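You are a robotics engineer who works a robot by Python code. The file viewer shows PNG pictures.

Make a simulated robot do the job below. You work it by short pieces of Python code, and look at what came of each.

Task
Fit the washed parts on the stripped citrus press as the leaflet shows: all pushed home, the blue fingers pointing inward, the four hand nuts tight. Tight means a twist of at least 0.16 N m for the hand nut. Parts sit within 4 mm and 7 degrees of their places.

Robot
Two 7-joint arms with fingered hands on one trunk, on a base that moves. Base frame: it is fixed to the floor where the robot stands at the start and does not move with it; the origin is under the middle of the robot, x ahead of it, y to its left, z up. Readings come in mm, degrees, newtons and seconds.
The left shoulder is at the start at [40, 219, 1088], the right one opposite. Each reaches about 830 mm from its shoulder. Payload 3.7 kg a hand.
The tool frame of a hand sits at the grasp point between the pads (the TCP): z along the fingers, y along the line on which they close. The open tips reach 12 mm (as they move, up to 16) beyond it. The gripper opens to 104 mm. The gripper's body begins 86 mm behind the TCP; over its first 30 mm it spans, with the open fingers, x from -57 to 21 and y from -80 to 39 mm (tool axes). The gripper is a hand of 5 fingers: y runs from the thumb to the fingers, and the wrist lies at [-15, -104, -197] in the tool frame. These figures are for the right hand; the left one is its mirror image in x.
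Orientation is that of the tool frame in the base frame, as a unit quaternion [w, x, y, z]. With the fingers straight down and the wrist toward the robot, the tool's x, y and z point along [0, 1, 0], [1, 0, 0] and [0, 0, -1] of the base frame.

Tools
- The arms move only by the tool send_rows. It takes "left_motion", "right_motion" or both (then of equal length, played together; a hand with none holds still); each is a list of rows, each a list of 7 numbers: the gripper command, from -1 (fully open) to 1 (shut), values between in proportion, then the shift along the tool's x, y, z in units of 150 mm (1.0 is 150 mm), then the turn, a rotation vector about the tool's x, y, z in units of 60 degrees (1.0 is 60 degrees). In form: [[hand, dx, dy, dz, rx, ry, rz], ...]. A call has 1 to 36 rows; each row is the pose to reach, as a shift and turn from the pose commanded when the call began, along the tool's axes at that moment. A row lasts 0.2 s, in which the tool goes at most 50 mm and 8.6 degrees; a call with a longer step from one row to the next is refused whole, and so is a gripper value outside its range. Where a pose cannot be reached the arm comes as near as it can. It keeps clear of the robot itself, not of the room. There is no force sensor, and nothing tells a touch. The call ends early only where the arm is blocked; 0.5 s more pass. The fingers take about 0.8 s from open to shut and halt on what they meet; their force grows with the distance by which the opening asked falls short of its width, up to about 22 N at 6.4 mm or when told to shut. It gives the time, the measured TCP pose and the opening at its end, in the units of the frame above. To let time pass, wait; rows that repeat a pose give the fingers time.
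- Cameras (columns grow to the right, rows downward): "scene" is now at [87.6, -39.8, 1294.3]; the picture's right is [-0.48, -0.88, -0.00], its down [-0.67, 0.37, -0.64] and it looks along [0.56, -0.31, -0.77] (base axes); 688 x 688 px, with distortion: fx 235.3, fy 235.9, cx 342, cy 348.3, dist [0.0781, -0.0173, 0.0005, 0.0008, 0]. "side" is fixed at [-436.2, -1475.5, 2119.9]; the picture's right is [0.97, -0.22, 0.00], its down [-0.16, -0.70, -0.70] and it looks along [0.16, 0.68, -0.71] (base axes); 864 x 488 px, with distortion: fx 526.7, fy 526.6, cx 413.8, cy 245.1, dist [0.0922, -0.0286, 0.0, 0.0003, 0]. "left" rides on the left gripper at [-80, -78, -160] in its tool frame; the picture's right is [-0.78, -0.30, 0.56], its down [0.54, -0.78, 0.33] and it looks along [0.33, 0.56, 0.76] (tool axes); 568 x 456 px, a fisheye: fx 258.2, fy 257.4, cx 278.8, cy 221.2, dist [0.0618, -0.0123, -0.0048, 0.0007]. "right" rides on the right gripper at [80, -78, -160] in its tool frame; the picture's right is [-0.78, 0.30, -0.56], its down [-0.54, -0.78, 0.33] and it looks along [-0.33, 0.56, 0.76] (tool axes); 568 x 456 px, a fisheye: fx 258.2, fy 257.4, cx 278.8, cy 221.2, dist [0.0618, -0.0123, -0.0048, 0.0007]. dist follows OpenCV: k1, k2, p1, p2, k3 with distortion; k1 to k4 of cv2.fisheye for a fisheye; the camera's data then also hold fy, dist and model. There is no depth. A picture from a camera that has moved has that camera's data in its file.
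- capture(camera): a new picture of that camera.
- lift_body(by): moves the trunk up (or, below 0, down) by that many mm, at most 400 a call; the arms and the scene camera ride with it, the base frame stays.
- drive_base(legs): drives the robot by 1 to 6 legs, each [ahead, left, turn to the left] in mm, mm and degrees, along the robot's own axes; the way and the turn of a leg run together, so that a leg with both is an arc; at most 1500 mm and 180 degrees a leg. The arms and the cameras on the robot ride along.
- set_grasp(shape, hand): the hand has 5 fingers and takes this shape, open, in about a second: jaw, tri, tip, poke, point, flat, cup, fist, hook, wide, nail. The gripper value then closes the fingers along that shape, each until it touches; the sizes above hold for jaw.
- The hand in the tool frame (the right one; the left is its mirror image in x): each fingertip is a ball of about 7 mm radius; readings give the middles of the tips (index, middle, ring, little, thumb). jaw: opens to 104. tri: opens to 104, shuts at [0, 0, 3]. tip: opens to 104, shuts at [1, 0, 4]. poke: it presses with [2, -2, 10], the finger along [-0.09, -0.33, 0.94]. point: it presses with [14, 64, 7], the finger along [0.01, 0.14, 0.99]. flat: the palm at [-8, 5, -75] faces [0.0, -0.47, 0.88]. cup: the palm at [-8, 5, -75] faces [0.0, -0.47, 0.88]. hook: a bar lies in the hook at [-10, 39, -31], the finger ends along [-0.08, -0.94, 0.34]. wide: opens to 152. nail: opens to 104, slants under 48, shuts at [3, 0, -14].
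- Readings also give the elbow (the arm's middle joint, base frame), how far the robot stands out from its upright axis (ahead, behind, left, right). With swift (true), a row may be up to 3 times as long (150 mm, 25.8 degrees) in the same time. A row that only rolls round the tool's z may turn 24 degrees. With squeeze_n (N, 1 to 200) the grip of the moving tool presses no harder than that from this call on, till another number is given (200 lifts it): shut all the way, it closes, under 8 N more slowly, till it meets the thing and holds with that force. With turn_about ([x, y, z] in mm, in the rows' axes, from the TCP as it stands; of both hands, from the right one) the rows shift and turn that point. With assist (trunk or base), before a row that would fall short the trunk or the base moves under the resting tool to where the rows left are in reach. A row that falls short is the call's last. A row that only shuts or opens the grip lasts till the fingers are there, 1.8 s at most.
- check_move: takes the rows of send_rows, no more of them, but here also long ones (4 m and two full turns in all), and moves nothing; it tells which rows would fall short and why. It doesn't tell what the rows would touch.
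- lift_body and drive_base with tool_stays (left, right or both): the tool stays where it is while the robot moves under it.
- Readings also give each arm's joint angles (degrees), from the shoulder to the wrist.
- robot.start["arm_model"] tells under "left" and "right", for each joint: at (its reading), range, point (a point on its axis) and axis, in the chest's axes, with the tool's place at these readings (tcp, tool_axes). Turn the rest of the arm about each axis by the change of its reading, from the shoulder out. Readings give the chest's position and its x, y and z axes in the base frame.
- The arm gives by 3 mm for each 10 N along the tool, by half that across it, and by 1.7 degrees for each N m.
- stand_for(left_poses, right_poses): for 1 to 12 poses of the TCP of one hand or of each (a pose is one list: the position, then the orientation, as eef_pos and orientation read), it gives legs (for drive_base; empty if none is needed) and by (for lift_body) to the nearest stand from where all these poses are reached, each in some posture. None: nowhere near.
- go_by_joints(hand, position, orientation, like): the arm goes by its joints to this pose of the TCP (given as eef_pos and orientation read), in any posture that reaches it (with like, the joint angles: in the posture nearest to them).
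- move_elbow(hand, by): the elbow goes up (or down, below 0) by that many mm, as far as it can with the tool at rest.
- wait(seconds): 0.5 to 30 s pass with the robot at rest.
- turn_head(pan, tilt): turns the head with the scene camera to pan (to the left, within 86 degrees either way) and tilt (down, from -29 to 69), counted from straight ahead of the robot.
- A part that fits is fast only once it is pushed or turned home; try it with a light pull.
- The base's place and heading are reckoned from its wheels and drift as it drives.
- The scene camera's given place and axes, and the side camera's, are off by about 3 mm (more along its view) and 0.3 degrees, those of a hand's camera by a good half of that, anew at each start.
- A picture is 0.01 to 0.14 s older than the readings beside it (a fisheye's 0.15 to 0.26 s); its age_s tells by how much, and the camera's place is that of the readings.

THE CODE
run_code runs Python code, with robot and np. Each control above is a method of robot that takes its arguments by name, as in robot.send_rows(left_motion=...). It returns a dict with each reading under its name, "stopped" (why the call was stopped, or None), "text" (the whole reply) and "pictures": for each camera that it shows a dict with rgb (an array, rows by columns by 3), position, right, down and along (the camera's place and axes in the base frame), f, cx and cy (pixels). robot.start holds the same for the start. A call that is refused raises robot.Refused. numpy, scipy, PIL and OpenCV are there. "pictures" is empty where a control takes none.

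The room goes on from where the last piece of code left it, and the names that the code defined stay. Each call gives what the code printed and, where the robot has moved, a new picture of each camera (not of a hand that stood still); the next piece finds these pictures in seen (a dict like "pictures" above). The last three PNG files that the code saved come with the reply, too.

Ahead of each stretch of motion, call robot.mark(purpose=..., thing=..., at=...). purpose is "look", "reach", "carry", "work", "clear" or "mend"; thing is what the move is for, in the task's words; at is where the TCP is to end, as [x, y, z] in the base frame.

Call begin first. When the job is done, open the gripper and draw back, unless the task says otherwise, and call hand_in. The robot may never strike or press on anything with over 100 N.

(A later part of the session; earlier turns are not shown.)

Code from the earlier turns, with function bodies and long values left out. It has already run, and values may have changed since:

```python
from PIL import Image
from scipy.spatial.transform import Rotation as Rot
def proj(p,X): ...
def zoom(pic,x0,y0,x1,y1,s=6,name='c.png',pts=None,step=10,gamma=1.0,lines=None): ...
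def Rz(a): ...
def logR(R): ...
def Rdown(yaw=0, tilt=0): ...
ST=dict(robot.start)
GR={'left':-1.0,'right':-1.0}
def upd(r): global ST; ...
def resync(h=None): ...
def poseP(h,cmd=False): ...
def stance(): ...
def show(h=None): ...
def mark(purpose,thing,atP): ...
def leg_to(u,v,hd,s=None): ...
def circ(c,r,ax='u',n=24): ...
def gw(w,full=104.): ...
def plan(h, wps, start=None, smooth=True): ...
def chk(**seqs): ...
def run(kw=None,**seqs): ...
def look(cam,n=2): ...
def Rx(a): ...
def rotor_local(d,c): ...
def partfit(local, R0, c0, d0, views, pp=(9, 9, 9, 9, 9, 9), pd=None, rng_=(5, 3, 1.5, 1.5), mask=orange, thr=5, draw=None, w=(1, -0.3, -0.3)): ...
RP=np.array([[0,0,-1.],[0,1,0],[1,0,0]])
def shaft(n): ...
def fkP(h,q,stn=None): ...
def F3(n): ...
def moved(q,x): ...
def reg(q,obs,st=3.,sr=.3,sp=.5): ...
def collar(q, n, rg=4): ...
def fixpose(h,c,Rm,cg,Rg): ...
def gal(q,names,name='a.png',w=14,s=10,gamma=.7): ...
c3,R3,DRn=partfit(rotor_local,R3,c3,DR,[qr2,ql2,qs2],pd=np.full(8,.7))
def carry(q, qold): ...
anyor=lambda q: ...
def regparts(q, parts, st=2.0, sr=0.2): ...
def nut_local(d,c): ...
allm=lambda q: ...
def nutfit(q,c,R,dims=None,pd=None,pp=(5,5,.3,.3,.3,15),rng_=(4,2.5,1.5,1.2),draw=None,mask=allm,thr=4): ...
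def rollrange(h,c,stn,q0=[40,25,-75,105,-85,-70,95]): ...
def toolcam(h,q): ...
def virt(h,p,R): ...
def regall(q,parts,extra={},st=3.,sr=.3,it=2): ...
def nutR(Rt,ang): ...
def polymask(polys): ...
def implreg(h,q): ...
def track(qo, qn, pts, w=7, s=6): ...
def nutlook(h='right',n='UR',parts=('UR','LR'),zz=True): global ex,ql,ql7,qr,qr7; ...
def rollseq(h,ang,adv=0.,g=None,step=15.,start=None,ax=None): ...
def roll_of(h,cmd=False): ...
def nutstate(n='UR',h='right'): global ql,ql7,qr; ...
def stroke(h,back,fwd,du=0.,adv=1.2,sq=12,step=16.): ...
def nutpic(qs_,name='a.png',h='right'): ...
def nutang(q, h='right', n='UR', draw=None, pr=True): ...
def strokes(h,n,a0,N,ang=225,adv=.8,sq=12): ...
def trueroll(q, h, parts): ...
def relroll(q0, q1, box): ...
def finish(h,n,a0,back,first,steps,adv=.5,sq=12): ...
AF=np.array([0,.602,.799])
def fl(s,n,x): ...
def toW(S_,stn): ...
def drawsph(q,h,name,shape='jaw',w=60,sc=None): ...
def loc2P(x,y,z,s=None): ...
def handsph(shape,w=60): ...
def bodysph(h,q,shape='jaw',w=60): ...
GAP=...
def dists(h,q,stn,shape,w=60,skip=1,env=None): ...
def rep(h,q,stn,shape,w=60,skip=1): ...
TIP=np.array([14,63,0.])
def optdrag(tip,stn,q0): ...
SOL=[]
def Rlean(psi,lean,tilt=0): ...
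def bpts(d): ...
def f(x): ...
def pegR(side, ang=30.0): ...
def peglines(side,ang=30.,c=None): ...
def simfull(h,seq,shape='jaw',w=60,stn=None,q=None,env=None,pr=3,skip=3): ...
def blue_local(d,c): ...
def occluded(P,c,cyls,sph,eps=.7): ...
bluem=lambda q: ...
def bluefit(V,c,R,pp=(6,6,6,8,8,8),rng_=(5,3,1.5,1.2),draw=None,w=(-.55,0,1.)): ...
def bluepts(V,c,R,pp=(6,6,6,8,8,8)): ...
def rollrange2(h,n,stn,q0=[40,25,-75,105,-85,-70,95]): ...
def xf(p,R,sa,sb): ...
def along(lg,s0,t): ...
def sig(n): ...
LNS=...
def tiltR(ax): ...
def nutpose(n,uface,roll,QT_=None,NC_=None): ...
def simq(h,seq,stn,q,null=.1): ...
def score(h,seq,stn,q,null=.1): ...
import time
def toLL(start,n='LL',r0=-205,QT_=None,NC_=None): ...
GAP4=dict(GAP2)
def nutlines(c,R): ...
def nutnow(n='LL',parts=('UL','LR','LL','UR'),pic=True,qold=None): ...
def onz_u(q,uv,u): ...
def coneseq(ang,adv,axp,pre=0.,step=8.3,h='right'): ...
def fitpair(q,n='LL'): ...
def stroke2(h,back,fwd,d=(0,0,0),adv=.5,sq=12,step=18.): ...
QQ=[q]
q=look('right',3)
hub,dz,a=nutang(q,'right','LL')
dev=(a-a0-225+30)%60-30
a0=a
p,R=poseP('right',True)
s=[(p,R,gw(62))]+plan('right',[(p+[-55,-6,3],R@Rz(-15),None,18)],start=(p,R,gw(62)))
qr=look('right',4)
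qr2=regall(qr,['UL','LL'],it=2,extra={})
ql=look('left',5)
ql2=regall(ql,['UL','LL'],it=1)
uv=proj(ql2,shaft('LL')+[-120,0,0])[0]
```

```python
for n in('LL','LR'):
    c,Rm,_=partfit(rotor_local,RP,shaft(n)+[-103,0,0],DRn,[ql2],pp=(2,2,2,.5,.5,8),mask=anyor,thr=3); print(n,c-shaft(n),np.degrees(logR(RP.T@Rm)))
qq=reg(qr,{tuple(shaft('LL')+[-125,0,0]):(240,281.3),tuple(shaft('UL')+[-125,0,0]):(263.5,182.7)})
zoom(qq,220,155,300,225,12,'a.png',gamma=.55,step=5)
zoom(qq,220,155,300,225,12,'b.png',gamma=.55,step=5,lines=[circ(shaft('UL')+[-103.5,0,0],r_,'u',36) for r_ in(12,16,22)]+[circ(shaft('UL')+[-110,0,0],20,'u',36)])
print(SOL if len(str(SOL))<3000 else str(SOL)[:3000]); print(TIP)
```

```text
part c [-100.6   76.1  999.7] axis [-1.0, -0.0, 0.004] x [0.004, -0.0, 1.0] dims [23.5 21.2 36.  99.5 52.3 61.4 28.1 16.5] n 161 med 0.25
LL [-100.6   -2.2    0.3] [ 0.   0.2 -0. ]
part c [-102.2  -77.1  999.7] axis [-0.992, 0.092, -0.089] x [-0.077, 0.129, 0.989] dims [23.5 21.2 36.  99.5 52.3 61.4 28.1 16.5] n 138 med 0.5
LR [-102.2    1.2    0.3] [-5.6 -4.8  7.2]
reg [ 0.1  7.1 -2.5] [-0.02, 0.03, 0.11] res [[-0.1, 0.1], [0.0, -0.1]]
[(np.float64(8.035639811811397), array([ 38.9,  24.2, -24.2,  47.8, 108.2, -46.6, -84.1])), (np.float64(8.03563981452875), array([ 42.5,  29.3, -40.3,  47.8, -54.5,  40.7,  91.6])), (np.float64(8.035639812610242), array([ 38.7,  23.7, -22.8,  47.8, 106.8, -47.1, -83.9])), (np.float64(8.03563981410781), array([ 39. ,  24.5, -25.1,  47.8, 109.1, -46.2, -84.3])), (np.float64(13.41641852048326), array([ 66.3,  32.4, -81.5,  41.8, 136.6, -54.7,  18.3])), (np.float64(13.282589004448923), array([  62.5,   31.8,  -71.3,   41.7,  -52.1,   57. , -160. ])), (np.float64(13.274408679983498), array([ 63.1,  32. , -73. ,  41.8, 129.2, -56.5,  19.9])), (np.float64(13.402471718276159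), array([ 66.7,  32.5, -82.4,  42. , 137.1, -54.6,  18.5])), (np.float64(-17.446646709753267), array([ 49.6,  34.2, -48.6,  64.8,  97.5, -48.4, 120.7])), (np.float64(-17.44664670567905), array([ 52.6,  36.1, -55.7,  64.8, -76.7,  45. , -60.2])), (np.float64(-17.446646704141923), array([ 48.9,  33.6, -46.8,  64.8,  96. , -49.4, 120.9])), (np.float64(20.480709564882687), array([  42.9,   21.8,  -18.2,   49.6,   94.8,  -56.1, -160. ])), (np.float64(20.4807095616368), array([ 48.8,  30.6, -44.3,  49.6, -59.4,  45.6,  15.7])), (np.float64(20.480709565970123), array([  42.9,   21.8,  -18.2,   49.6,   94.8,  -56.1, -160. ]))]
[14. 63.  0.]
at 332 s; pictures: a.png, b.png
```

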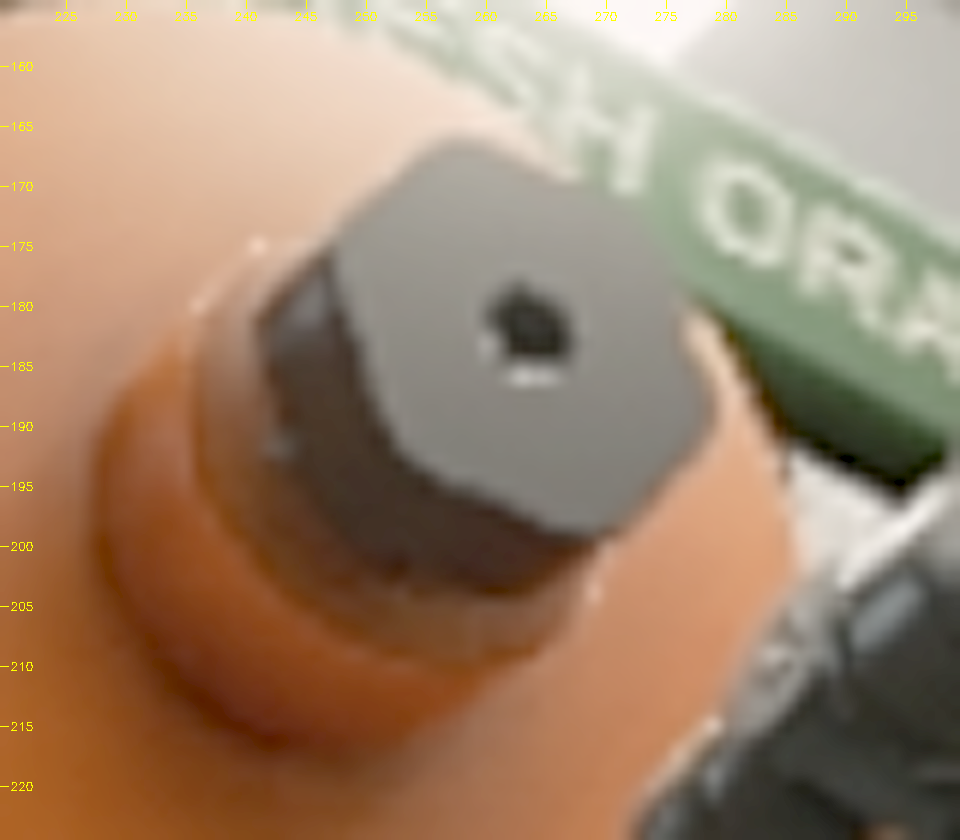

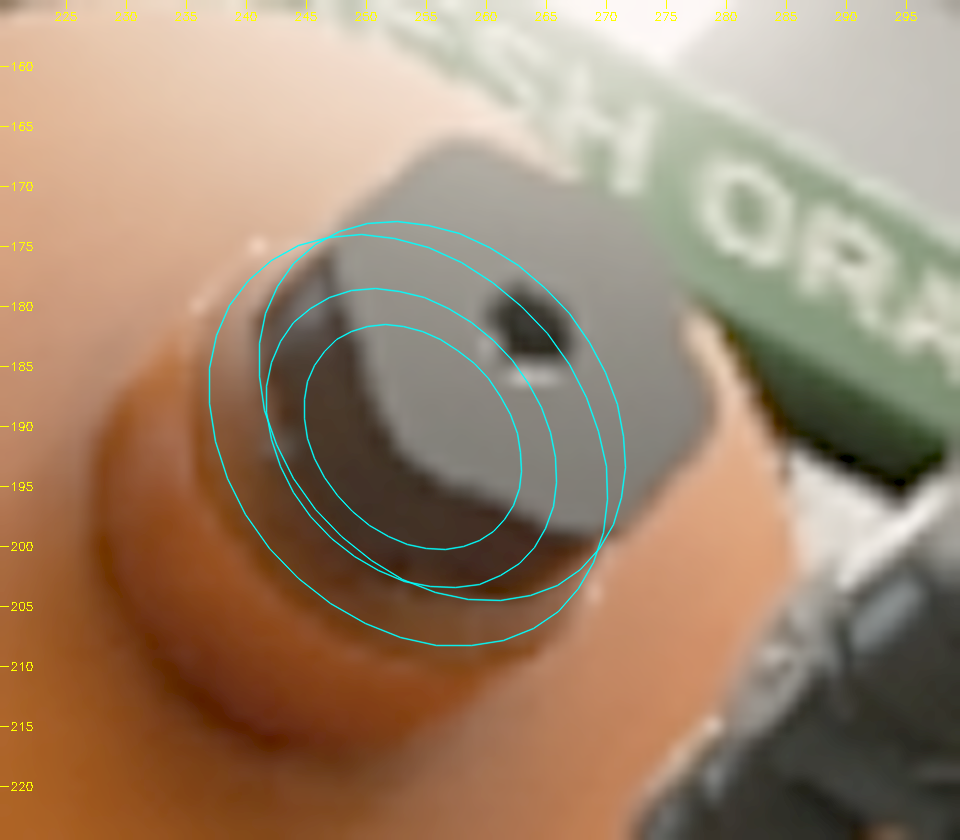

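```python
GAPo=dict(GAP); GAP['wall']=((318,-2000,700),(355,2000,1203)); GAP['body']=((0,-193,849),(201,190,1225)); GAP['plate']=((-131,-203,790),(201,199,848))
tip4=np.array([256,-28,828.])
t0=time.time()
for stn in([-413,-230,30,1161],[-410,-235,42,1161],[-410,-235,42,1110],[-410,-235,55,1161]):
    stn=np.array(stn,float)
    for nm,q0 in(('down',[43,22,-18,50,95,-56,-160]),('up',[63,32,-73,42,129,-57,20]),('palm',[39,24,-24,48,108,-47,-84])):
        c,q,e,m=optdrag(tip4,stn,np.array(q0,float)); p,R=fkP('right',q,stn)
        print(stn,nm,round(c,1),np.round(q).astype(int).tolist(),'z',np.round(R[:,2],2).tolist(),'x',np.round(R[:,0],2).tolist(),'cam',np.round(p+R@[80,-78,-160]).tolist(),rep('right',q,stn,'point'))
print(time.time()-t0)
```

```text
[-413. -230.   30. 1161.] down 18.3 [45, 21, -14, 47, 90, -60, -160] z [0.68, 0.64, -0.36] x [-0.16, -0.34, -0.93] cam [237.0, -250.0, 842.0] {'counter': (20, 28), 'wall': (18, 41), 'body': (18, 16), 'plate': (21, 44)}
[-413. -230.   30. 1161.] up 12.1 [70, 31, -93, 35, 152, -57, 10] z [-0.69, 0.64, -0.34] x [0.16, 0.59, 0.79] cam [277.0, -160.0, 1007.0] {'counter': (6, 39), 'wall': (12, 14), 'body': (12, 41), 'plate': (12, 37)}
[-413. -230.   30. 1161.] palm 7.0 [40, 24, -23, 45, 109, -48, -86] z [0.12, 0.58, -0.8] x [-0.97, 0.24, 0.03] cam [143.0, -214.0, 875.0] {'counter': (1, 41), 'wall': (7, 39), 'body': (7, 28), 'plate': (11, 43)}
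[-410. -235.   42. 1161.] down 18.6 [28, 37, -9, 63, 101, -53, -155] z [0.68, 0.65, -0.33] x [-0.16, -0.31, -0.94] cam [236.0, -250.0, 834.0] {'counter': (13, 28), 'wall': (19, 37), 'body': (19, 16), 'plate': (21, 44)}
[-410. -235.   42. 1161.] up 10.6 [71, 54, -98, 58, 152, -43, -12] z [-0.62, 0.46, -0.63] x [-0.32, 0.59, 0.74] cam [233.0, -156.0, 1009.0] {'counter': (5, 39), 'wall': (11, 14), 'body': (11, 28), 'plate': (20, 41)}
[-410. -235.   42. 1161.] palm 18.6 [29, 40, -16, 63, 107, -49, -156] z [0.68, 0.65, -0.33] x [-0.16, -0.31, -0.94] cam [236.0, -250.0, 834.0] {'counter': (13, 28), 'wall': (19, 41), 'body': (19, 16), 'plate': (21, 44)}
[-410. -235.   42. 1110.] down -23.2 [16, 25, 10, 77, 98, -46, -160] z [0.81, 0.57, -0.09] x [-0.11, -0.01, -0.99] cam [200.0, -236.0, 771.0] {'counter': (-29, 28), 'wall': (35, 37), 'body': (-11, 17), 'plate': (-9, 17)}
[-410. -235.   42. 1110.] up 11.4 [74, 58, -96, 64, 152, -46, 18] z [-0.68, 0.65, -0.34] x [0.16, 0.59, 0.79] cam [276.0, -162.0, 1006.0] {'counter': (5, 39), 'wall': (11, 14), 'body': (12, 41), 'plate': (12, 37)}
[-410. -235.   42. 1110.] palm 18.6 [34, 49, -27, 71, 114, -44, -149] z [0.68, 0.65, -0.33] x [-0.16, -0.31, -0.94] cam [236.0, -250.0, 834.0] {'counter': (13, 28), 'wall': (19, 37), 'body': (19, 16), 'plate': (21, 44)}
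[-410. -235.   55. 1161.] down 16.2 [57, 77, -81, 78, 150, -26, -159] z [0.66, 0.55, -0.5] x [-0.17, -0.54, -0.82] cam [242.0, -242.0, 891.0] {'counter': (29, 46), 'wall': (16, 37), 'body': (17, 13), 'plate': (25, 44)}
[-410. -235.   55. 1161.] up 17.6 [36, 76, -56, 78, 146, -27, -160] z [0.68, 0.58, -0.46] x [-0.17, -0.49, -0.86] cam [238.0, -245.0, 879.0] {'counter': (28, 46), 'wall': (18, 37), 'body': (18, 16), 'plate': (23, 44)}
[-410. -235.   55. 1161.] palm 10.0 [30, 19, 48, 71, 42, -100, -5] z [-0.62, 0.47, -0.63] x [-0.31, 0.59, 0.75] cam [233.0, -158.0, 1008.0] {'counter': (4, 39), 'wall': (10, 14), 'body': (10, 41), 'plate': (19, 41), 'front': (23, 5)}
9.509599685668945
at 332 s; pictures: none, as the robot has not moved
```

```python
ST2=np.array([-415,-232,35,1161.]); s0=stance()
c,qd,e,m=optdrag(tip4,ST2,np.array([38,28,-14,55,95,-56,-158.])); pd_,RD=fkP('right',qd,ST2); print(c,np.round(qd),np.round(RD,2).tolist(),pd_+RD@[80,-78,-160])
pT2=np.array([130,-380,955.]); RT2=Rlean(84,-14)
pT,RT=xf(pT2,RT2,ST2,s0); print('travel now',pT)
sA=plan('right',[((-205,-20,1015),Rdown(38,62),None,35),((-205,-130,1005),Rdown(38,30),None,35),((-205,-215,975),Rdown(45,3),None,35),(pT,RT,None,35)]); print(len(sA))
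qT=simfull('right',sA,w=62,env=GAP4,pr=2)
lg=leg_to(*ST2[:3]); print(lg)
for tt in np.linspace(0,1,6):
    s=along(lg,s0,tt); o=[]
    for h,q,w in(('left',np.array(ST['left_joint angles']),22),('right',qT,62)):
        D=dists(h,q,s,'jaw',w,1,GAP4); k=min(D,key=lambda k:D[k].min()); o.append((k,round(D[k].min()),np.round(fkP(h,q,s)[0]).tolist()))
    print(np.round(s),o,'leg',round(np.hypot(s[0]+335,s[1]+523)))
def tp(tip,R): return np.array(tip,float)-R@TIP,R
GAP5=dict(GAP4); GAP5.update({k:GAP[k] for k in('wall','body','plate')})
sB=plan('right',[(*tp((240,-265,905),RD),None,35),(*tp((256,-150,868),RD),None,30),(*tp((256,-28,845),RD),None,25),(*tp((256,-28,827),RD),None,9)],start=(pT2,RT2,-1)); print(len(sB))
qe=simfull('right',sB,shape='point',stn=ST2,q=qT,env=GAP5,pr=2,skip=1)
```

```text
18.590119327102755 [  39.   28.  -13.   53.   96.  -57. -159.] [[-0.16, -0.71, 0.68], [-0.31, 0.69, 0.65], [-0.94, -0.11, -0.33]] [ 236.2 -250.3  834.4]
travel now [-227.2 -253.5  952.9]
19
   0 [-180, 57, 1005] [14, 30, -54, 116, -93, -71, 102] 0.0 chest 98 [('LL', 44, 51), ('UL', 58, 50)]
   2 [-188, 31, 1009] [11, 46, -50, 128, -80, -61, 103] 0.0 chest 104 [('LL', 52, 50), ('UL', 62, 50)]
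   4 [-197, 6, 1012] [9, 64, -45, 135, -69, -50, 112] 0.0 chest 126 [('LR', 55, 49), ('UR', 58, 45)]
   6 [-204, -24, 1014] [6, 83, -40, 137, -67, -39, 129] 0.0 chest 127 [('UR', 48, 45), ('LR', 49, 49)]
   8 [-205, -75, 1010] [10, 104, -41, 137, -61, -30, 144] 0.0 chest 155 [('LR', 36, 48), ('UR', 39, 46)]
   10 [-205, -128, 1004] [25, 111, -47, 132, -54, -6, 147] 0.0 chest 192 [('LR', 38, 48), ('UR', 46, 43)]
   12 [-205, -172, 990] [19, 114, -39, 123, -42, 12, 138] 0.0 chest 188 [('LR', 53, 37), ('rot', 60, 46)]
   14 [-207, -213, 975] [8, 118, -30, 115, -37, 25, 131] 0.0 chest 185 [('rot', 70, 46), ('LR', 75, 37)]
   16 [-220, -241, 960] [13, 118, -38, 115, -39, 27, 116] 0.0 chest 185 [('rot', 91, 46), ('pegR', 100, 45)]
   18 [-227, -253, 953] [18, 117, -43, 116, -39, 27, 107] 0.0 chest 186 [('rot', 104, 46), ('pegR', 110, 45)]
[112.6869468132489, -399.1810384657523, 21.469255918811786]
[-680.   84.   14. 1159.] [('counter', 195, [-347.0, 488.0, 999.0]), ('rot', 104, [-227.0, -253.0, 953.0])] leg 698
[-637.   13.   18. 1159.] [('counter', 195, [-335.0, 441.0, 999.0]), ('pegR', 83, [-160.0, -289.0, 953.0])] leg 615
[-589.  -54.   22. 1159.] [('counter', 195, [-319.0, 395.0, 999.0]), ('pegR', 84, [-90.0, -320.0, 953.0])] leg 533
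[-535. -118.   26. 1159.] [('counter', 195, [-300.0, 351.0, 999.0]), ('body', 92, [-18.0, -346.0, 953.0])] leg 452
[-477. -177.   31. 1159.] [('counter', 195, [-278.0, 308.0, 999.0]), ('body', 110, [55.0, -366.0, 953.0])] leg 374
[-415. -232.   35. 1159.] [('rot', 171, [-253.0, 266.0, 999.0]), ('body', 124, [130.0, -380.0, 953.0])] leg 302
23
   0 [146, -372, 952] [21, 114, -45, 115, -40, 26, 99] 0.0 chest 189 [('body', 109, 47), ('wall', 129, 39)]
   2 [177, -357, 946] [32, 106, -53, 110, -39, 26, 80] 0.0 chest 196 [('body', 97, 47), ('wall', 110, 39)]
   4 [209, -342, 940] [43, 99, -63, 103, -29, 29, 53] 0.0 chest 201 [('body', 86, 47), ('wall', 91, 40)]
   6 [240, -327, 934] [48, 92, -69, 93, -17, 36, 25] 0.0 chest 204 [('wall', 70, 40), ('body', 77, 47)]
   8 [271, -312, 928] [48, 84, -68, 79, -11, 47, 4] 0.0 chest 207 [('wall', 48, 37), ('blue2', 52, 28)]
   10 [290, -281, 917] [49, 76, -67, 71, -13, 51, -2] 0.0 chest 207 [('wall', 31, 37), ('blue2', 49, 28)]
   12 [297, -235, 903] [51, 69, -67, 69, -17, 47, 0] 0.0 chest 207 [('wall', 25, 37), ('body', 33, 45)]
   14 [302, -189, 889] [53, 63, -68, 66, -20, 44, 2] 0.0 chest 204 [('wall', 19, 37), ('body', 20, 44)]
   16 [303, -141, 879] [55, 56, -69, 63, -24, 41, 4] 0.0 chest 201 [('wall', 19, 37), ('body', 20, 21)]
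   18 [303, -92, 869] [57, 49, -70, 59, -26, 38, 6] 0.0 chest 189 [('wall', 19, 37), ('body', 19, 21)]
   20 [303, -67, 856] [57, 44, -70, 55, -27, 38, 5] 0.0 chest 180 [('wall', 19, 37), ('body', 19, 16)]
   22 [303, -67, 847] [55, 43, -68, 53, -27, 38, 3] 0.0 chest 178 [('counter', 12, 28), ('wall', 19, 37)]
at 332 s; pictures: none, as the robot has not moved
```

```python
sA=plan('right',[((-205,25,1015),Rdown(35,60),None,35),((-228,-50,1000),Rdown(35,25),None,35),((-235,-130,975),Rdown(40,0),None,35),(pT,RT,None,35)]); print(len(sA))
qT=simfull('right',sA,w=62,env=GAP4,pr=2)
for dp,dr in((0,0),(3,0),(4,-6),(6,-10),(4,-15)):
    fa=RD@AF; Rr=Rx(-dp)@Rot.from_rotvec(np.radians(-dr)*fa).as_matrix()@RD
    sB=plan('right',[(*tp((240,-265,905),Rr),None,35),(*tp((256,-150,868),Rr),None,30),(*tp((256,-28,845),Rr),None,25),(*tp((256,-28,827),Rr),None,9)],start=(pT2,RT2,-1))
    Q,E=simq('right',sB,ST2,qT); p,R=sB[-1][:2]
    print(dp,dr,np.round(Q[-1]).astype(int).tolist(),'q7min',round(Q[:,6].min()),'q6max',round(Q[:,5].max()),E.max().round(1),np.round(p+R@[80,-78,-160]),rep('right',Q[-1],ST2,'point'))
```

```text
21
   0 [-180, 63, 1005] [15, 29, -55, 115, -93, -71, 101] 0.0 chest 96 [('LL', 43, 51), ('UL', 58, 50)]
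   2 [-188, 50, 1009] [12, 41, -51, 127, -79, -61, 97] 0.0 chest 101 [('LL', 47, 51), ('UL', 59, 51)]
   4 [-197, 38, 1012] [12, 54, -47, 135, -62, -51, 97] 0.0 chest 112 [('LL', 52, 51), ('UL', 61, 51)]
   6 [-205, 23, 1014] [14, 69, -43, 140, -45, -41, 99] 0.0 chest 118 [('LL', 58, 51), ('UR', 63, 45)]
   8 [-214, -5, 1009] [21, 81, -43, 143, -19, -38, 91] 9.6 chest 122 [('LR', 46, 49), ('UR', 47, 46)]
   10 [-223, -35, 1003] [30, 90, -42, 143, 16, -35, 72] 16.1 chest 135 [('LR', 37, 49), ('UR', 40, 46)]
   12 [-230, -70, 994] [33, 94, -38, 140, 52, -37, 45] 0.0 chest 148 [('LR', 42, 45), ('UR', 49, 46)]
   14 [-233, -110, 981] [32, 94, -33, 133, 78, -46, 22] 0.0 chest 178 [('LR', 34, 46), ('UR', 56, 47)]
   16 [-233, -161, 969] [31, 101, -35, 127, 93, -43, -2] 0.0 chest 200 [('LR', 54, 46), ('rot', 74, 46)]
   18 [-229, -223, 958] [37, 108, -49, 120, 111, -36, -39] 0.0 chest 195 [('rot', 89, 46), ('LR', 94, 43)]
   20 [-227, -253, 953] [44, 109, -58, 116, 118, -38, -56] 0.0 chest 195 [('rot', 104, 46), ('pegR', 110, 45)]
0 0 [38, 25, -9, 53, 92, -59, -159] q7min -171 q6max -31 30.7 [ 236. -250.  833.] {'counter': (12, 28), 'wall': (19, 37), 'body': (19, 16), 'plate': (21, 44)}
3 0 [40, 28, -15, 54, 93, -57, -155] q7min -171 q6max -32 13.7 [ 236. -250.  845.] {'counter': (24, 28), 'wall': (19, 37), 'body': (17, 16), 'plate': (21, 44)}
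4 -6 [41, 30, -19, 54, 95, -55, -149] q7min -169 q6max -33 0.6 [ 229. -249.  848.] {'counter': (26, 46), 'wall': (15, 37), 'body': (19, 16), 'plate': (22, 44)}
6 -10 [43, 31, -23, 54, 96, -54, -143] q7min -162 q6max -34 0.1 [ 224. -247.  856.] {'counter': (27, 46), 'wall': (12, 40), 'body': (20, 16), 'plate': (23, 44)}
4 -15 [42, 30, -20, 52, 97, -55, -142] q7min -161 q6max -34 0.1 [ 219. -247.  849.] {'counter': (27, 46), 'wall': (9, 40), 'body': (22, 21), 'plate': (24, 44)}
at 332 s; pictures: none, as the robot has not moved
```

```python
qn=np.array(ST['right_joint angles'],float)
def minclr(h,seq,stn,q,shape,w,env,skip=3):
    Q,E=simq(h,seq,stn,q); best_=(999,)
    for i,qq in enumerate(Q):
        D=dists(h,qq,stn,shape,w,skip,env); k=min(D,key=lambda k:D[k].min()); best_=min(best_,(round(D[k].min()),k,i,int(D[k].argmin())))
    return best_
for nm,w in {
 'a':[((-205,25,990),Rdown(35,60),None,35),((-225,-50,945),Rdown(35,25),None,35),((-230,-130,935),Rdown(40,0),None,35),(pT,RT,None,35)],
 'b':[((-205,25,980),Rdown(30,60),None,35),((-222,-50,925),Rdown(30,22),None,35),((-230,-140,920),Rdown(40,0),None,35),(pT,RT,None,35)],
 'c':[((-210,20,975),Rdown(35,55),None,35),((-228,-70,925),Rdown(40,12),None,35),(pT,RT,None,35)],
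 }.items():
    sA=plan('right',w); a,qT=score('right',sA,s0,qn); print(nm,len(sA),a,np.round(qT).astype(int).tolist(),minclr('right',sA,s0,qn,'jaw',62,GAP4))
def Rdrag(dp,dr):
    fa=RD@AF; return Rx(-dp)@Rot.from_rotvec(np.radians(-dr)*fa).as_matrix()@RD
sB=plan('right',[(*tp((232,-265,905),Rdrag(6,-22)),None,35),(*tp((254,-150,868),Rdrag(4,-6)),None,30),(*tp((255,-28,845),Rdrag(3,-3)),None,25),(*tp((255,-28,827),Rdrag(3,-3)),None,9)],start=(pT2,RT2,-1)); print(len(sB))
qe=simfull('right',sB,shape='point',stn=ST2,q=qT,env=GAP5,pr=2,skip=1)
```

```text
a 21 {'q6': -33, 'ch': 96, 'mg': 3, 'e': np.float64(0.0), 'dq': 20} [45, 109, -58, 116, 118, -38, -56] (29, 'LR', 14, 46)
b 20 {'q6': -35, 'ch': 95, 'mg': 2, 'e': np.float64(0.0), 'dq': 19} [46, 108, -59, 116, 117, -39, -55] (29, 'LR', 12, 46)
c 20 {'q6': -29, 'ch': 95, 'mg': 4, 'e': np.float64(0.0), 'dq': 20} [47, 108, -60, 116, 117, -39, -55] (31, 'LR', 12, 46)
21
   0 [148, -371, 949] [51, 105, -64, 113, 120, -37, -65] 0.0 chest 198 [('body', 108, 47), ('wall', 125, 39)]
   2 [185, -354, 938] [59, 99, -73, 106, 130, -35, -91] 0.0 chest 202 [('body', 94, 47), ('wall', 99, 39)]
   4 [222, -337, 927] [64, 93, -81, 95, 146, -37, -120] 0.0 chest 205 [('wall', 71, 40), ('body', 81, 47)]
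   6 [259, -319, 916] [59, 85, -78, 81, 159, -45, -146] 0.0 chest 206 [('wall', 43, 40), ('body', 72, 47)]
   8 [282, -286, 906] [46, 76, -60, 73, 154, -50, -154] 0.1 chest 208 [('wall', 26, 40), ('body', 53, 47)]
   10 [292, -238, 896] [37, 66, -41, 71, 138, -50, -152] 0.0 chest 208 [('wall', 22, 40), ('body', 28, 45)]
   12 [300, -190, 886] [35, 54, -30, 67, 122, -53, -151] 0.1 chest 197 [('wall', 18, 37), ('body', 18, 44)]
   14 [302, -141, 877] [37, 45, -25, 65, 110, -54, -149] 0.0 chest 177 [('wall', 17, 37), ('body', 19, 21)]
   16 [302, -92, 869] [40, 37, -23, 60, 102, -54, -149] 0.0 chest 159 [('wall', 18, 37), ('body', 19, 21)]
   18 [302, -67, 855] [41, 31, -21, 56, 98, -54, -151] 0.0 chest 146 [('body', 18, 16), ('wall', 18, 37)]
   20 [302, -67, 846] [40, 29, -18, 54, 96, -55, -153] 0.0 chest 142 [('body', 18, 16), ('wall', 18, 37)]
at 332 s; pictures: none, as the robot has not moved
```

```python
mark('reach','hand nut 4',pT2)
r=run(right=sA); show('right')
qr=look('right',4); qs=look('scene',4)
uv=proj(qr,shaft('LL')+[-112,0,0])[0]; print(uv,proj(qr,shaft('UR')+[-112,0,0])[0])
Image.fromarray(qr['rgb']).save('a.png')
zoom(qs,350,215,520,350,6,'b.png',gamma=.7)
```

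```text
right P [-224.5 -253.1  952.1] err [ 2.7  0.4 -0.8] [-0.  -0.2 -0.2] w 61.2 q [ 50. 106. -62. 117. 113. -40. -52.] elb [-567.4 -433.9 1216.9] (197, 'rotR', 189)
stance [-681.6   81.    13.5 1161.6] t 337.1
[344.9  38.7] [456.1  82.9]
at 337 s; pictures: scene, right, side, a.png, b.png
```

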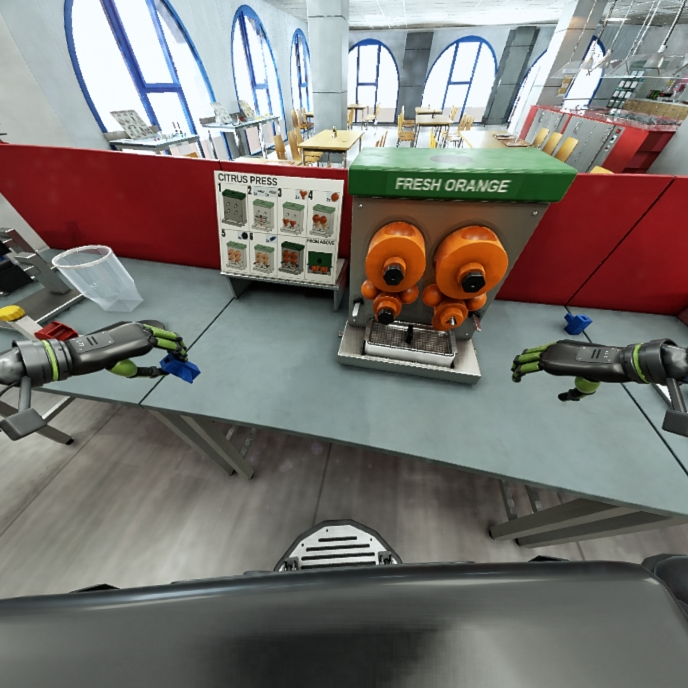

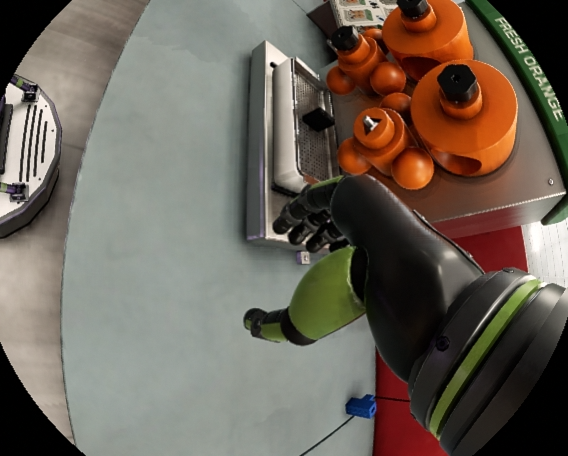

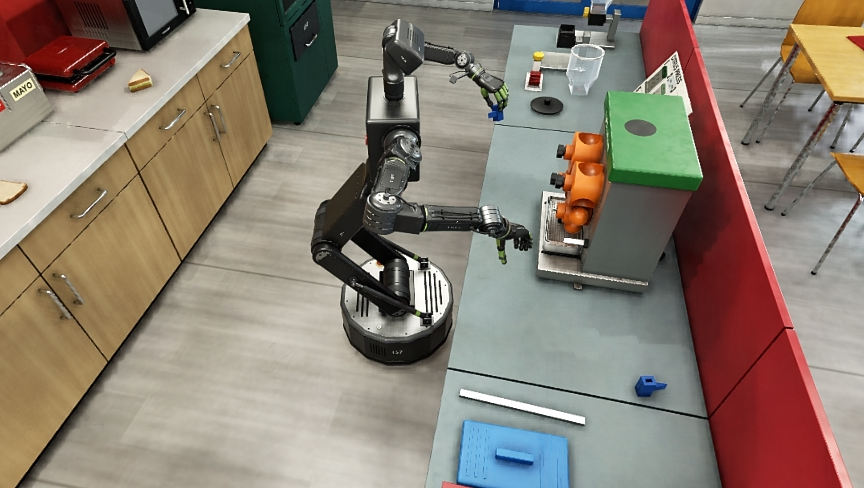

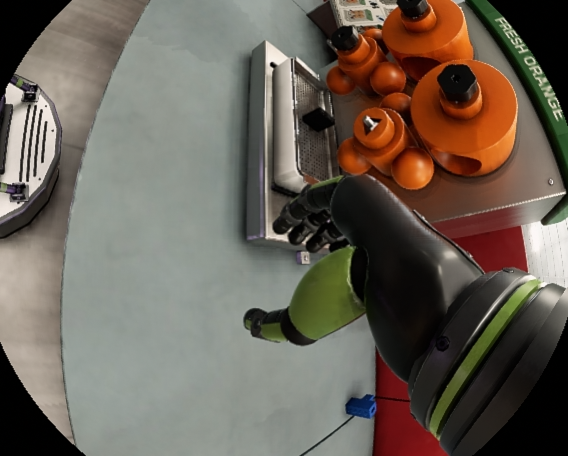

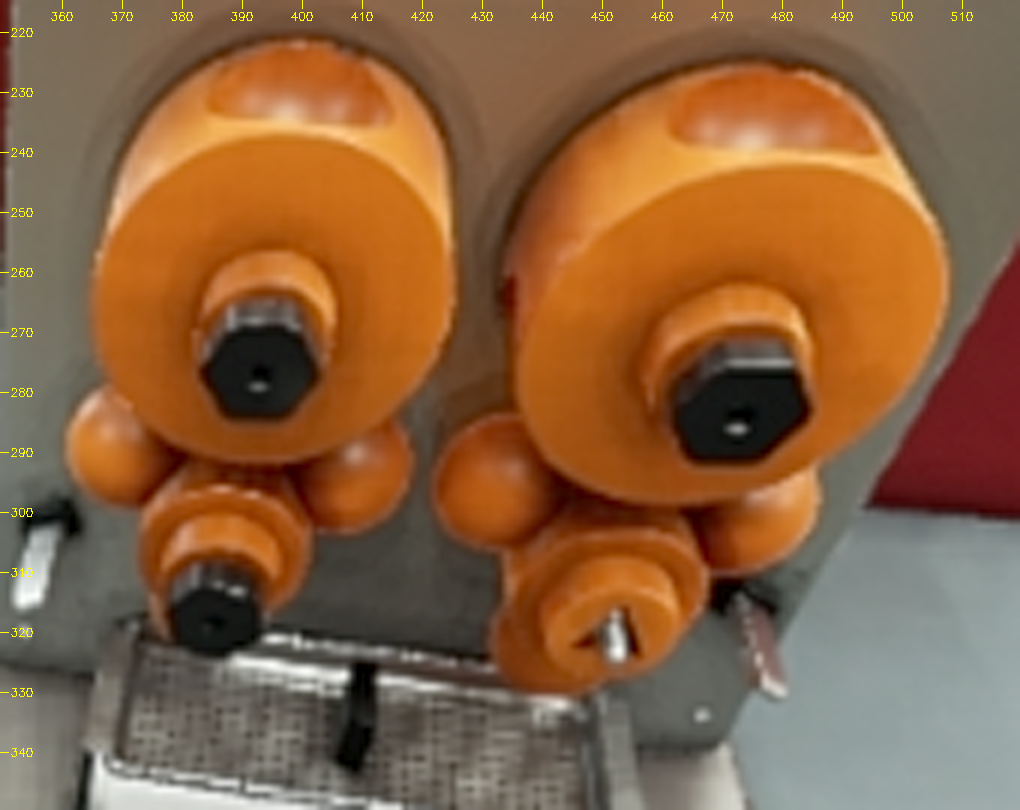

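```python
qrT=qr
qq=regall(qr,['UR','LR','LL'],it=1)
zoom(qq,322,18,372,62,18,'a.png',gamma=.6,step=5)
zoom(qq,322,18,372,62,18,'b.png',gamma=.6,step=5,lines=[circ(shaft('LL')+[-103.5,0,0],r_,'u',36) for r_ in(10,14,22)]+[circ(shaft('LL')+[-110,0,0],20,'u',36),circ(shaft('LL')+[-125,0,0],20,'u',36)])
s0=stance(); lg=leg_to(*ST2[:3]); print(lg)
r=upd(robot.drive_base(legs=[lg])); resync(); show()
```

```text
reg [-0.1  2.4 -0.1] [-0.05, -0.03, 0.07] res [[-0.1, -0.1], [0.1, -0.0], [-0.0, 0.0]]
[115.08544278960473, -397.25033250960206, 21.469255918811786]
left P [-250.8  267.5  999.3] err [0. 0. 0.] [0. 0. 0.] w 21.1 q [ 108.   98. -111.  123.  110.  -32.  -38.] elb [-706.7  214.8 1146.2] (210, 'rotL', 260)
right P [ 138.6 -369.9  951.2] err [0. 0. 0.] [0. 0. 0.] w 61.2 q [ 50. 106. -62. 117. 114. -40. -52.] elb [-113.2 -667.8 1219.2] (197, 'wall', 171)
stance [-410.3 -232.2   35.2 1162. ] t 340.1
at 340 s; pictures: scene, right, left, side, a.png, b.png
```

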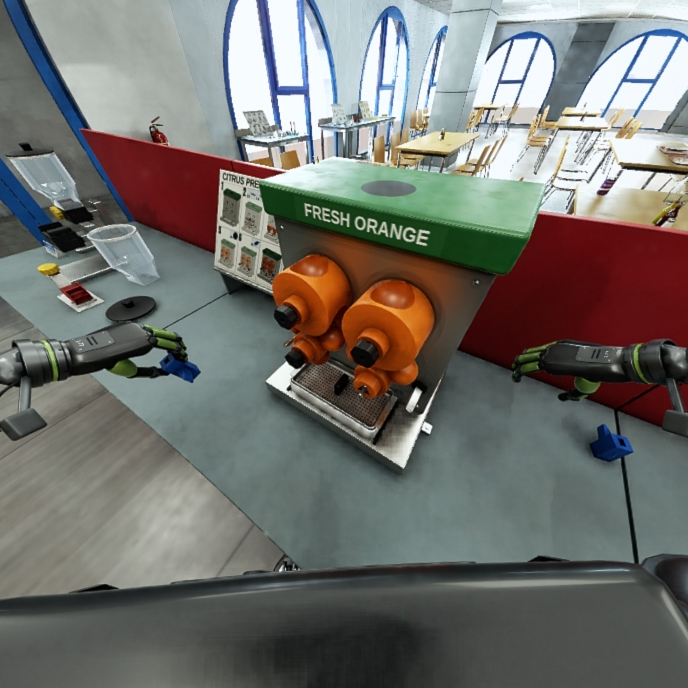

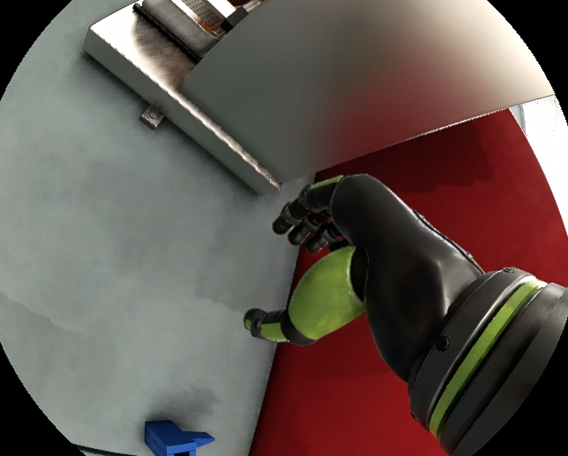

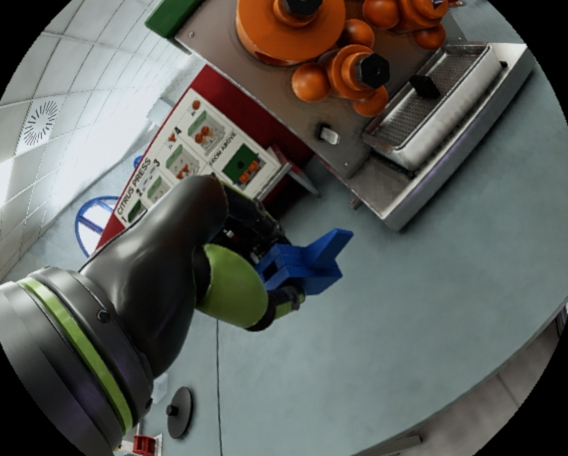

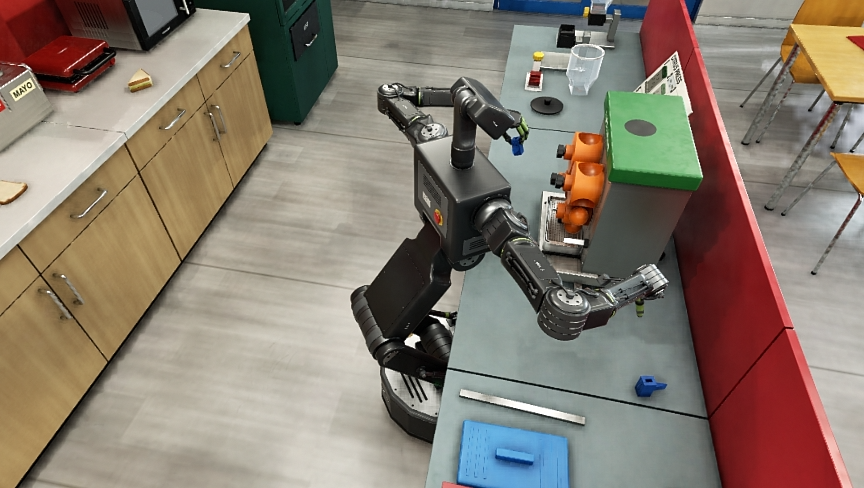

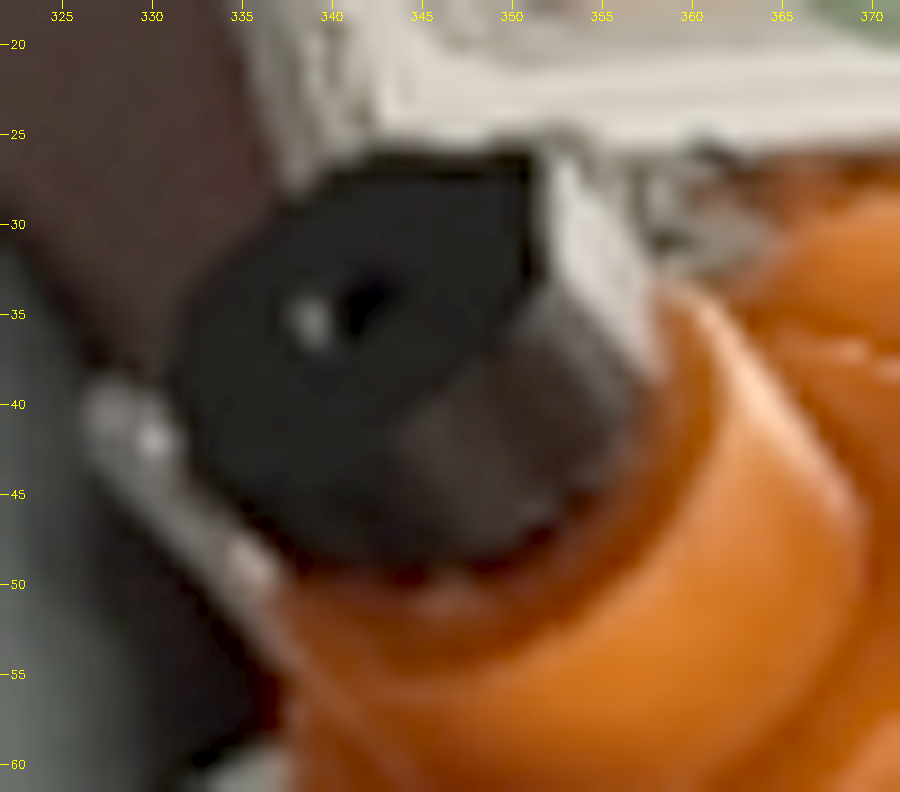

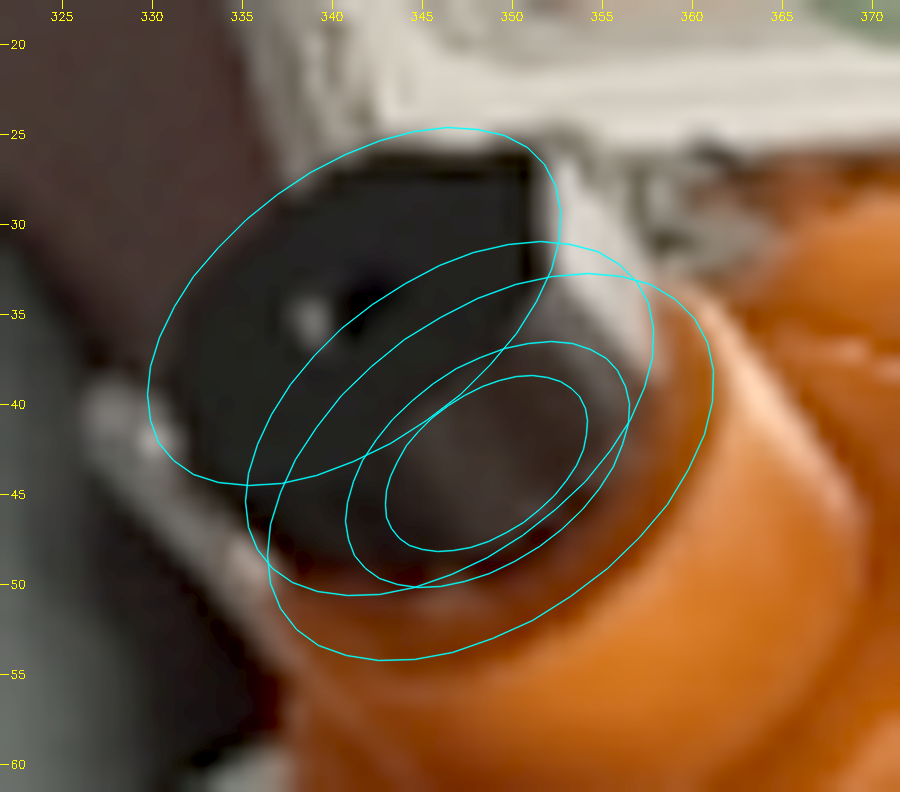

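```python
qr=look('right',4); qs=look('scene',3); qs2=regall(qs,['UL','UR','LL','LR'],it=1)
zoom(qr,230,140,350,240,8,'a.png',lines=LNS,gamma=.6)
zoom(qr,230,240,350,456,4,'b.png',lines=LNS,gamma=.6)
r=upd(robot.set_grasp(shape='point',hand='right')); GR['right']=-1.; print(ST['right_fingertips'],ST['right_width']); show('right')
```

```text
reg [-1.7  4.1  2.1] [0.06, 0.12, 0.23] res [[-0.1, -0.2], [-0.1, -0.3], [0.0, 0.6], [-0.0, 0.1]]
[[13.3, 63.2, -0.3], [-10.0, -7.9, -51.9], [-24.2, -10.4, -59.5], [-36.7, -11.2, -60.5], [19.1, 32.9, -26.2]] 0.0
right P [ 136.4 -369.4  952.2] err [-2.1  0.6  1. ] [-0.1 -0.  -0. ] w 0.0 q [ 50. 106. -62. 117. 114. -40. -52.] elb [-113.2 -667.8 1219.2] (197, 'wall', 172)
stance [-410.8 -231.9   35.2 1162. ] t 341.7
at 342 s; pictures: scene, right, side, a.png, b.png
```

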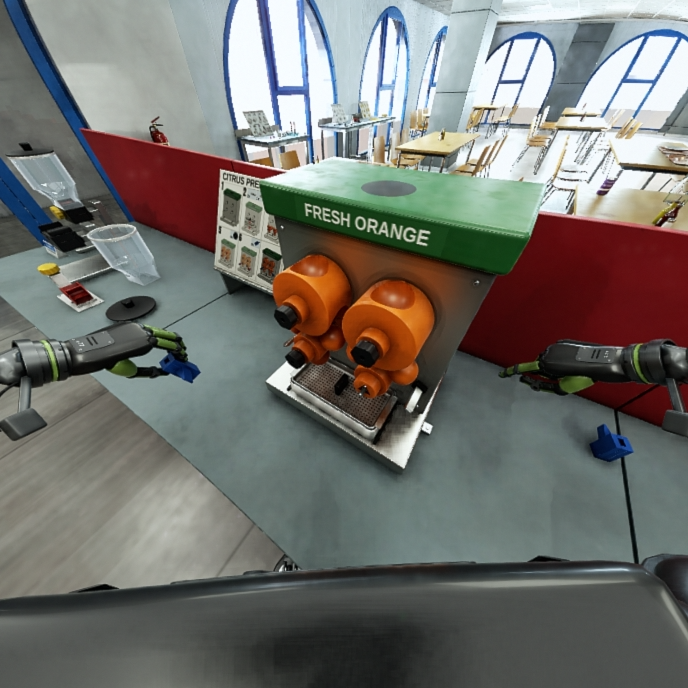

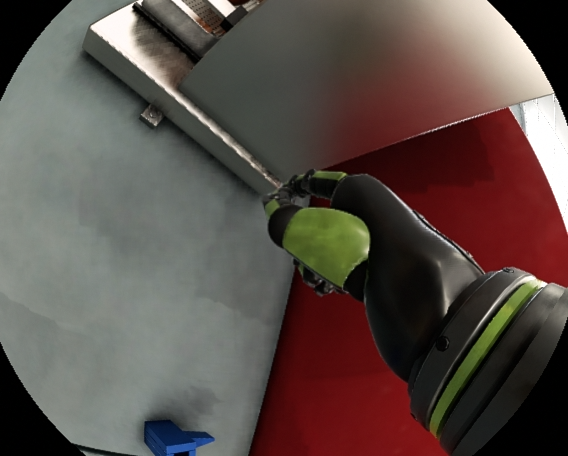

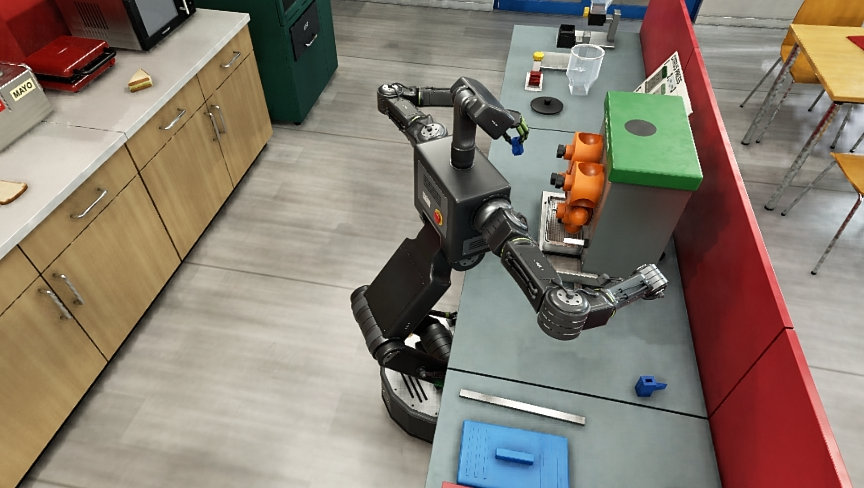

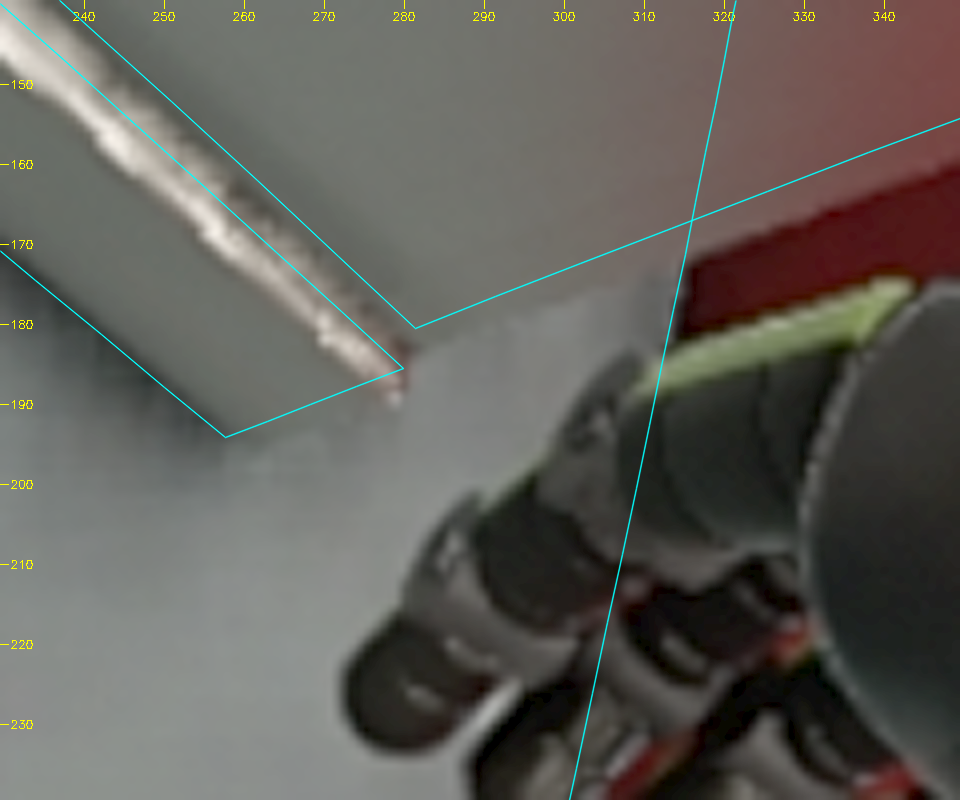

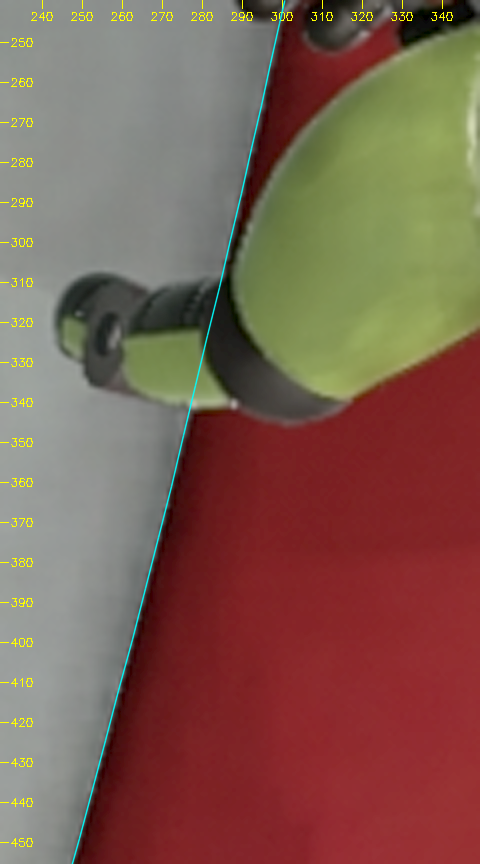

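```python
_hs=handsph
def handsph(shape,w=60):
    S_=_hs(shape,w)
    return np.r_[S_[:-1],[(19,33,-26,8.5),(19,15,-33,9.5),(17,-5,-45,11)],S_[-1:]] if shape=='point' else S_
TIP=np.array([13.3,63.2,-.3])
GAP['wall']=((321,-2000,700),(355,2000,1203)); GAP['body']=((0,-194,849),(204,190,1225)); GAP['plate']=((-131,-204,790),(204,199,848)); GAP5.update({k:GAP[k] for k in('wall','body','plate')})
sB1=plan('right',[(*tp((215,-275,915),Rdrag(12,-38)),None,35),(*tp((256,-195,880),Rdrag(6,-10)),None,30)]); print(len(sB1))
qe=simfull('right',sB1,shape='point',env=GAP5,pr=1,skip=1)
sB2=plan('right',[(*tp((258,-120,858),Rdrag(4,-5)),None,30),(*tp((258,-28,842),Rdrag(3,-3)),None,25),(*tp((258,-28,827),Rdrag(3,-3)),None,9)],start=sB1[-1])
qe=simfull('right',sB2,shape='point',env=GAP5,pr=2,skip=1,q=qe)
r=chk(right=sB1+sB2)
```

```text
11
   0 [158, -363, 945] [54, 103, -66, 112, 119, -38, -65] 0.0 chest 200 [('body', 98, 50), ('wall', 118, 39)]
   1 [177, -355, 939] [57, 100, -70, 107, 125, -38, -78] 0.0 chest 201 [('body', 93, 50), ('wall', 103, 39)]
   2 [196, -348, 932] [60, 97, -74, 102, 133, -38, -93] 0.0 chest 203 [('body', 87, 50), ('wall', 89, 39)]
   3 [216, -341, 926] [61, 93, -77, 95, 141, -40, -107] 0.0 chest 204 [('wall', 73, 40), ('body', 82, 50)]
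   4 [235, -334, 919] [61, 89, -78, 88, 148, -44, -121] 0.0 chest 205 [('wall', 57, 40), ('body', 78, 50)]
   5 [253, -322, 914] [58, 85, -75, 82, 152, -47, -131] 0.0 chest 206 [('wall', 43, 40), ('body', 71, 50)]
   6 [267, -304, 909] [53, 81, -69, 79, 152, -47, -139] 0.0 chest 207 [('wall', 34, 40), ('body', 57, 50)]
   7 [279, -281, 904] [48, 77, -61, 76, 149, -47, -144] 0.0 chest 208 [('wall', 28, 40), ('body', 44, 50)]
   8 [291, -259, 899] [42, 71, -52, 73, 144, -48, -149] 0.1 chest 208 [('wall', 22, 40), ('body', 37, 46)]
   9 [300, -242, 896] [38, 66, -43, 70, 137, -51, -152] 0.0 chest 208 [('wall', 17, 40), ('body', 34, 45)]
   10 [303, -236, 895] [35, 63, -36, 69, 131, -53, -151] 0.1 chest 208 [('wall', 15, 40), ('body', 33, 45)]
   0 [304, -211, 888] [34, 58, -31, 68, 124, -53, -150] 0.1 chest 204 [('wall', 16, 40), ('body', 26, 44)]
   2 [305, -161, 876] [35, 47, -24, 66, 112, -54, -149] 0.0 chest 183 [('wall', 17, 37), ('body', 20, 44)]
   4 [306, -114, 868] [37, 39, -22, 62, 104, -55, -149] 0.0 chest 165 [('wall', 17, 37), ('body', 19, 21)]
   6 [306, -73, 860] [40, 33, -21, 58, 98, -54, -150] 0.0 chest 149 [('wall', 18, 37), ('body', 19, 21)]
   8 [306, -68, 847] [40, 30, -18, 55, 96, -55, -152] 0.0 chest 142 [('body', 18, 16), ('wall', 18, 37)]
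   9 [306, -68, 846] [39, 29, -17, 55, 95, -56, -153] 0.0 chest 141 [('body', 18, 16), ('wall', 18, 37)]
check: every row is in reach
right fingertips at the last pose, as now bent (base frame): [[624.0, -458.0, 827.0], [611.0, -534.0, 876.0], [609.0, -535.0, 893.0], [613.0, -533.0, 905.0], [608.0, -495.0, 836.0]]
at 342 s; pictures: scene, side
```

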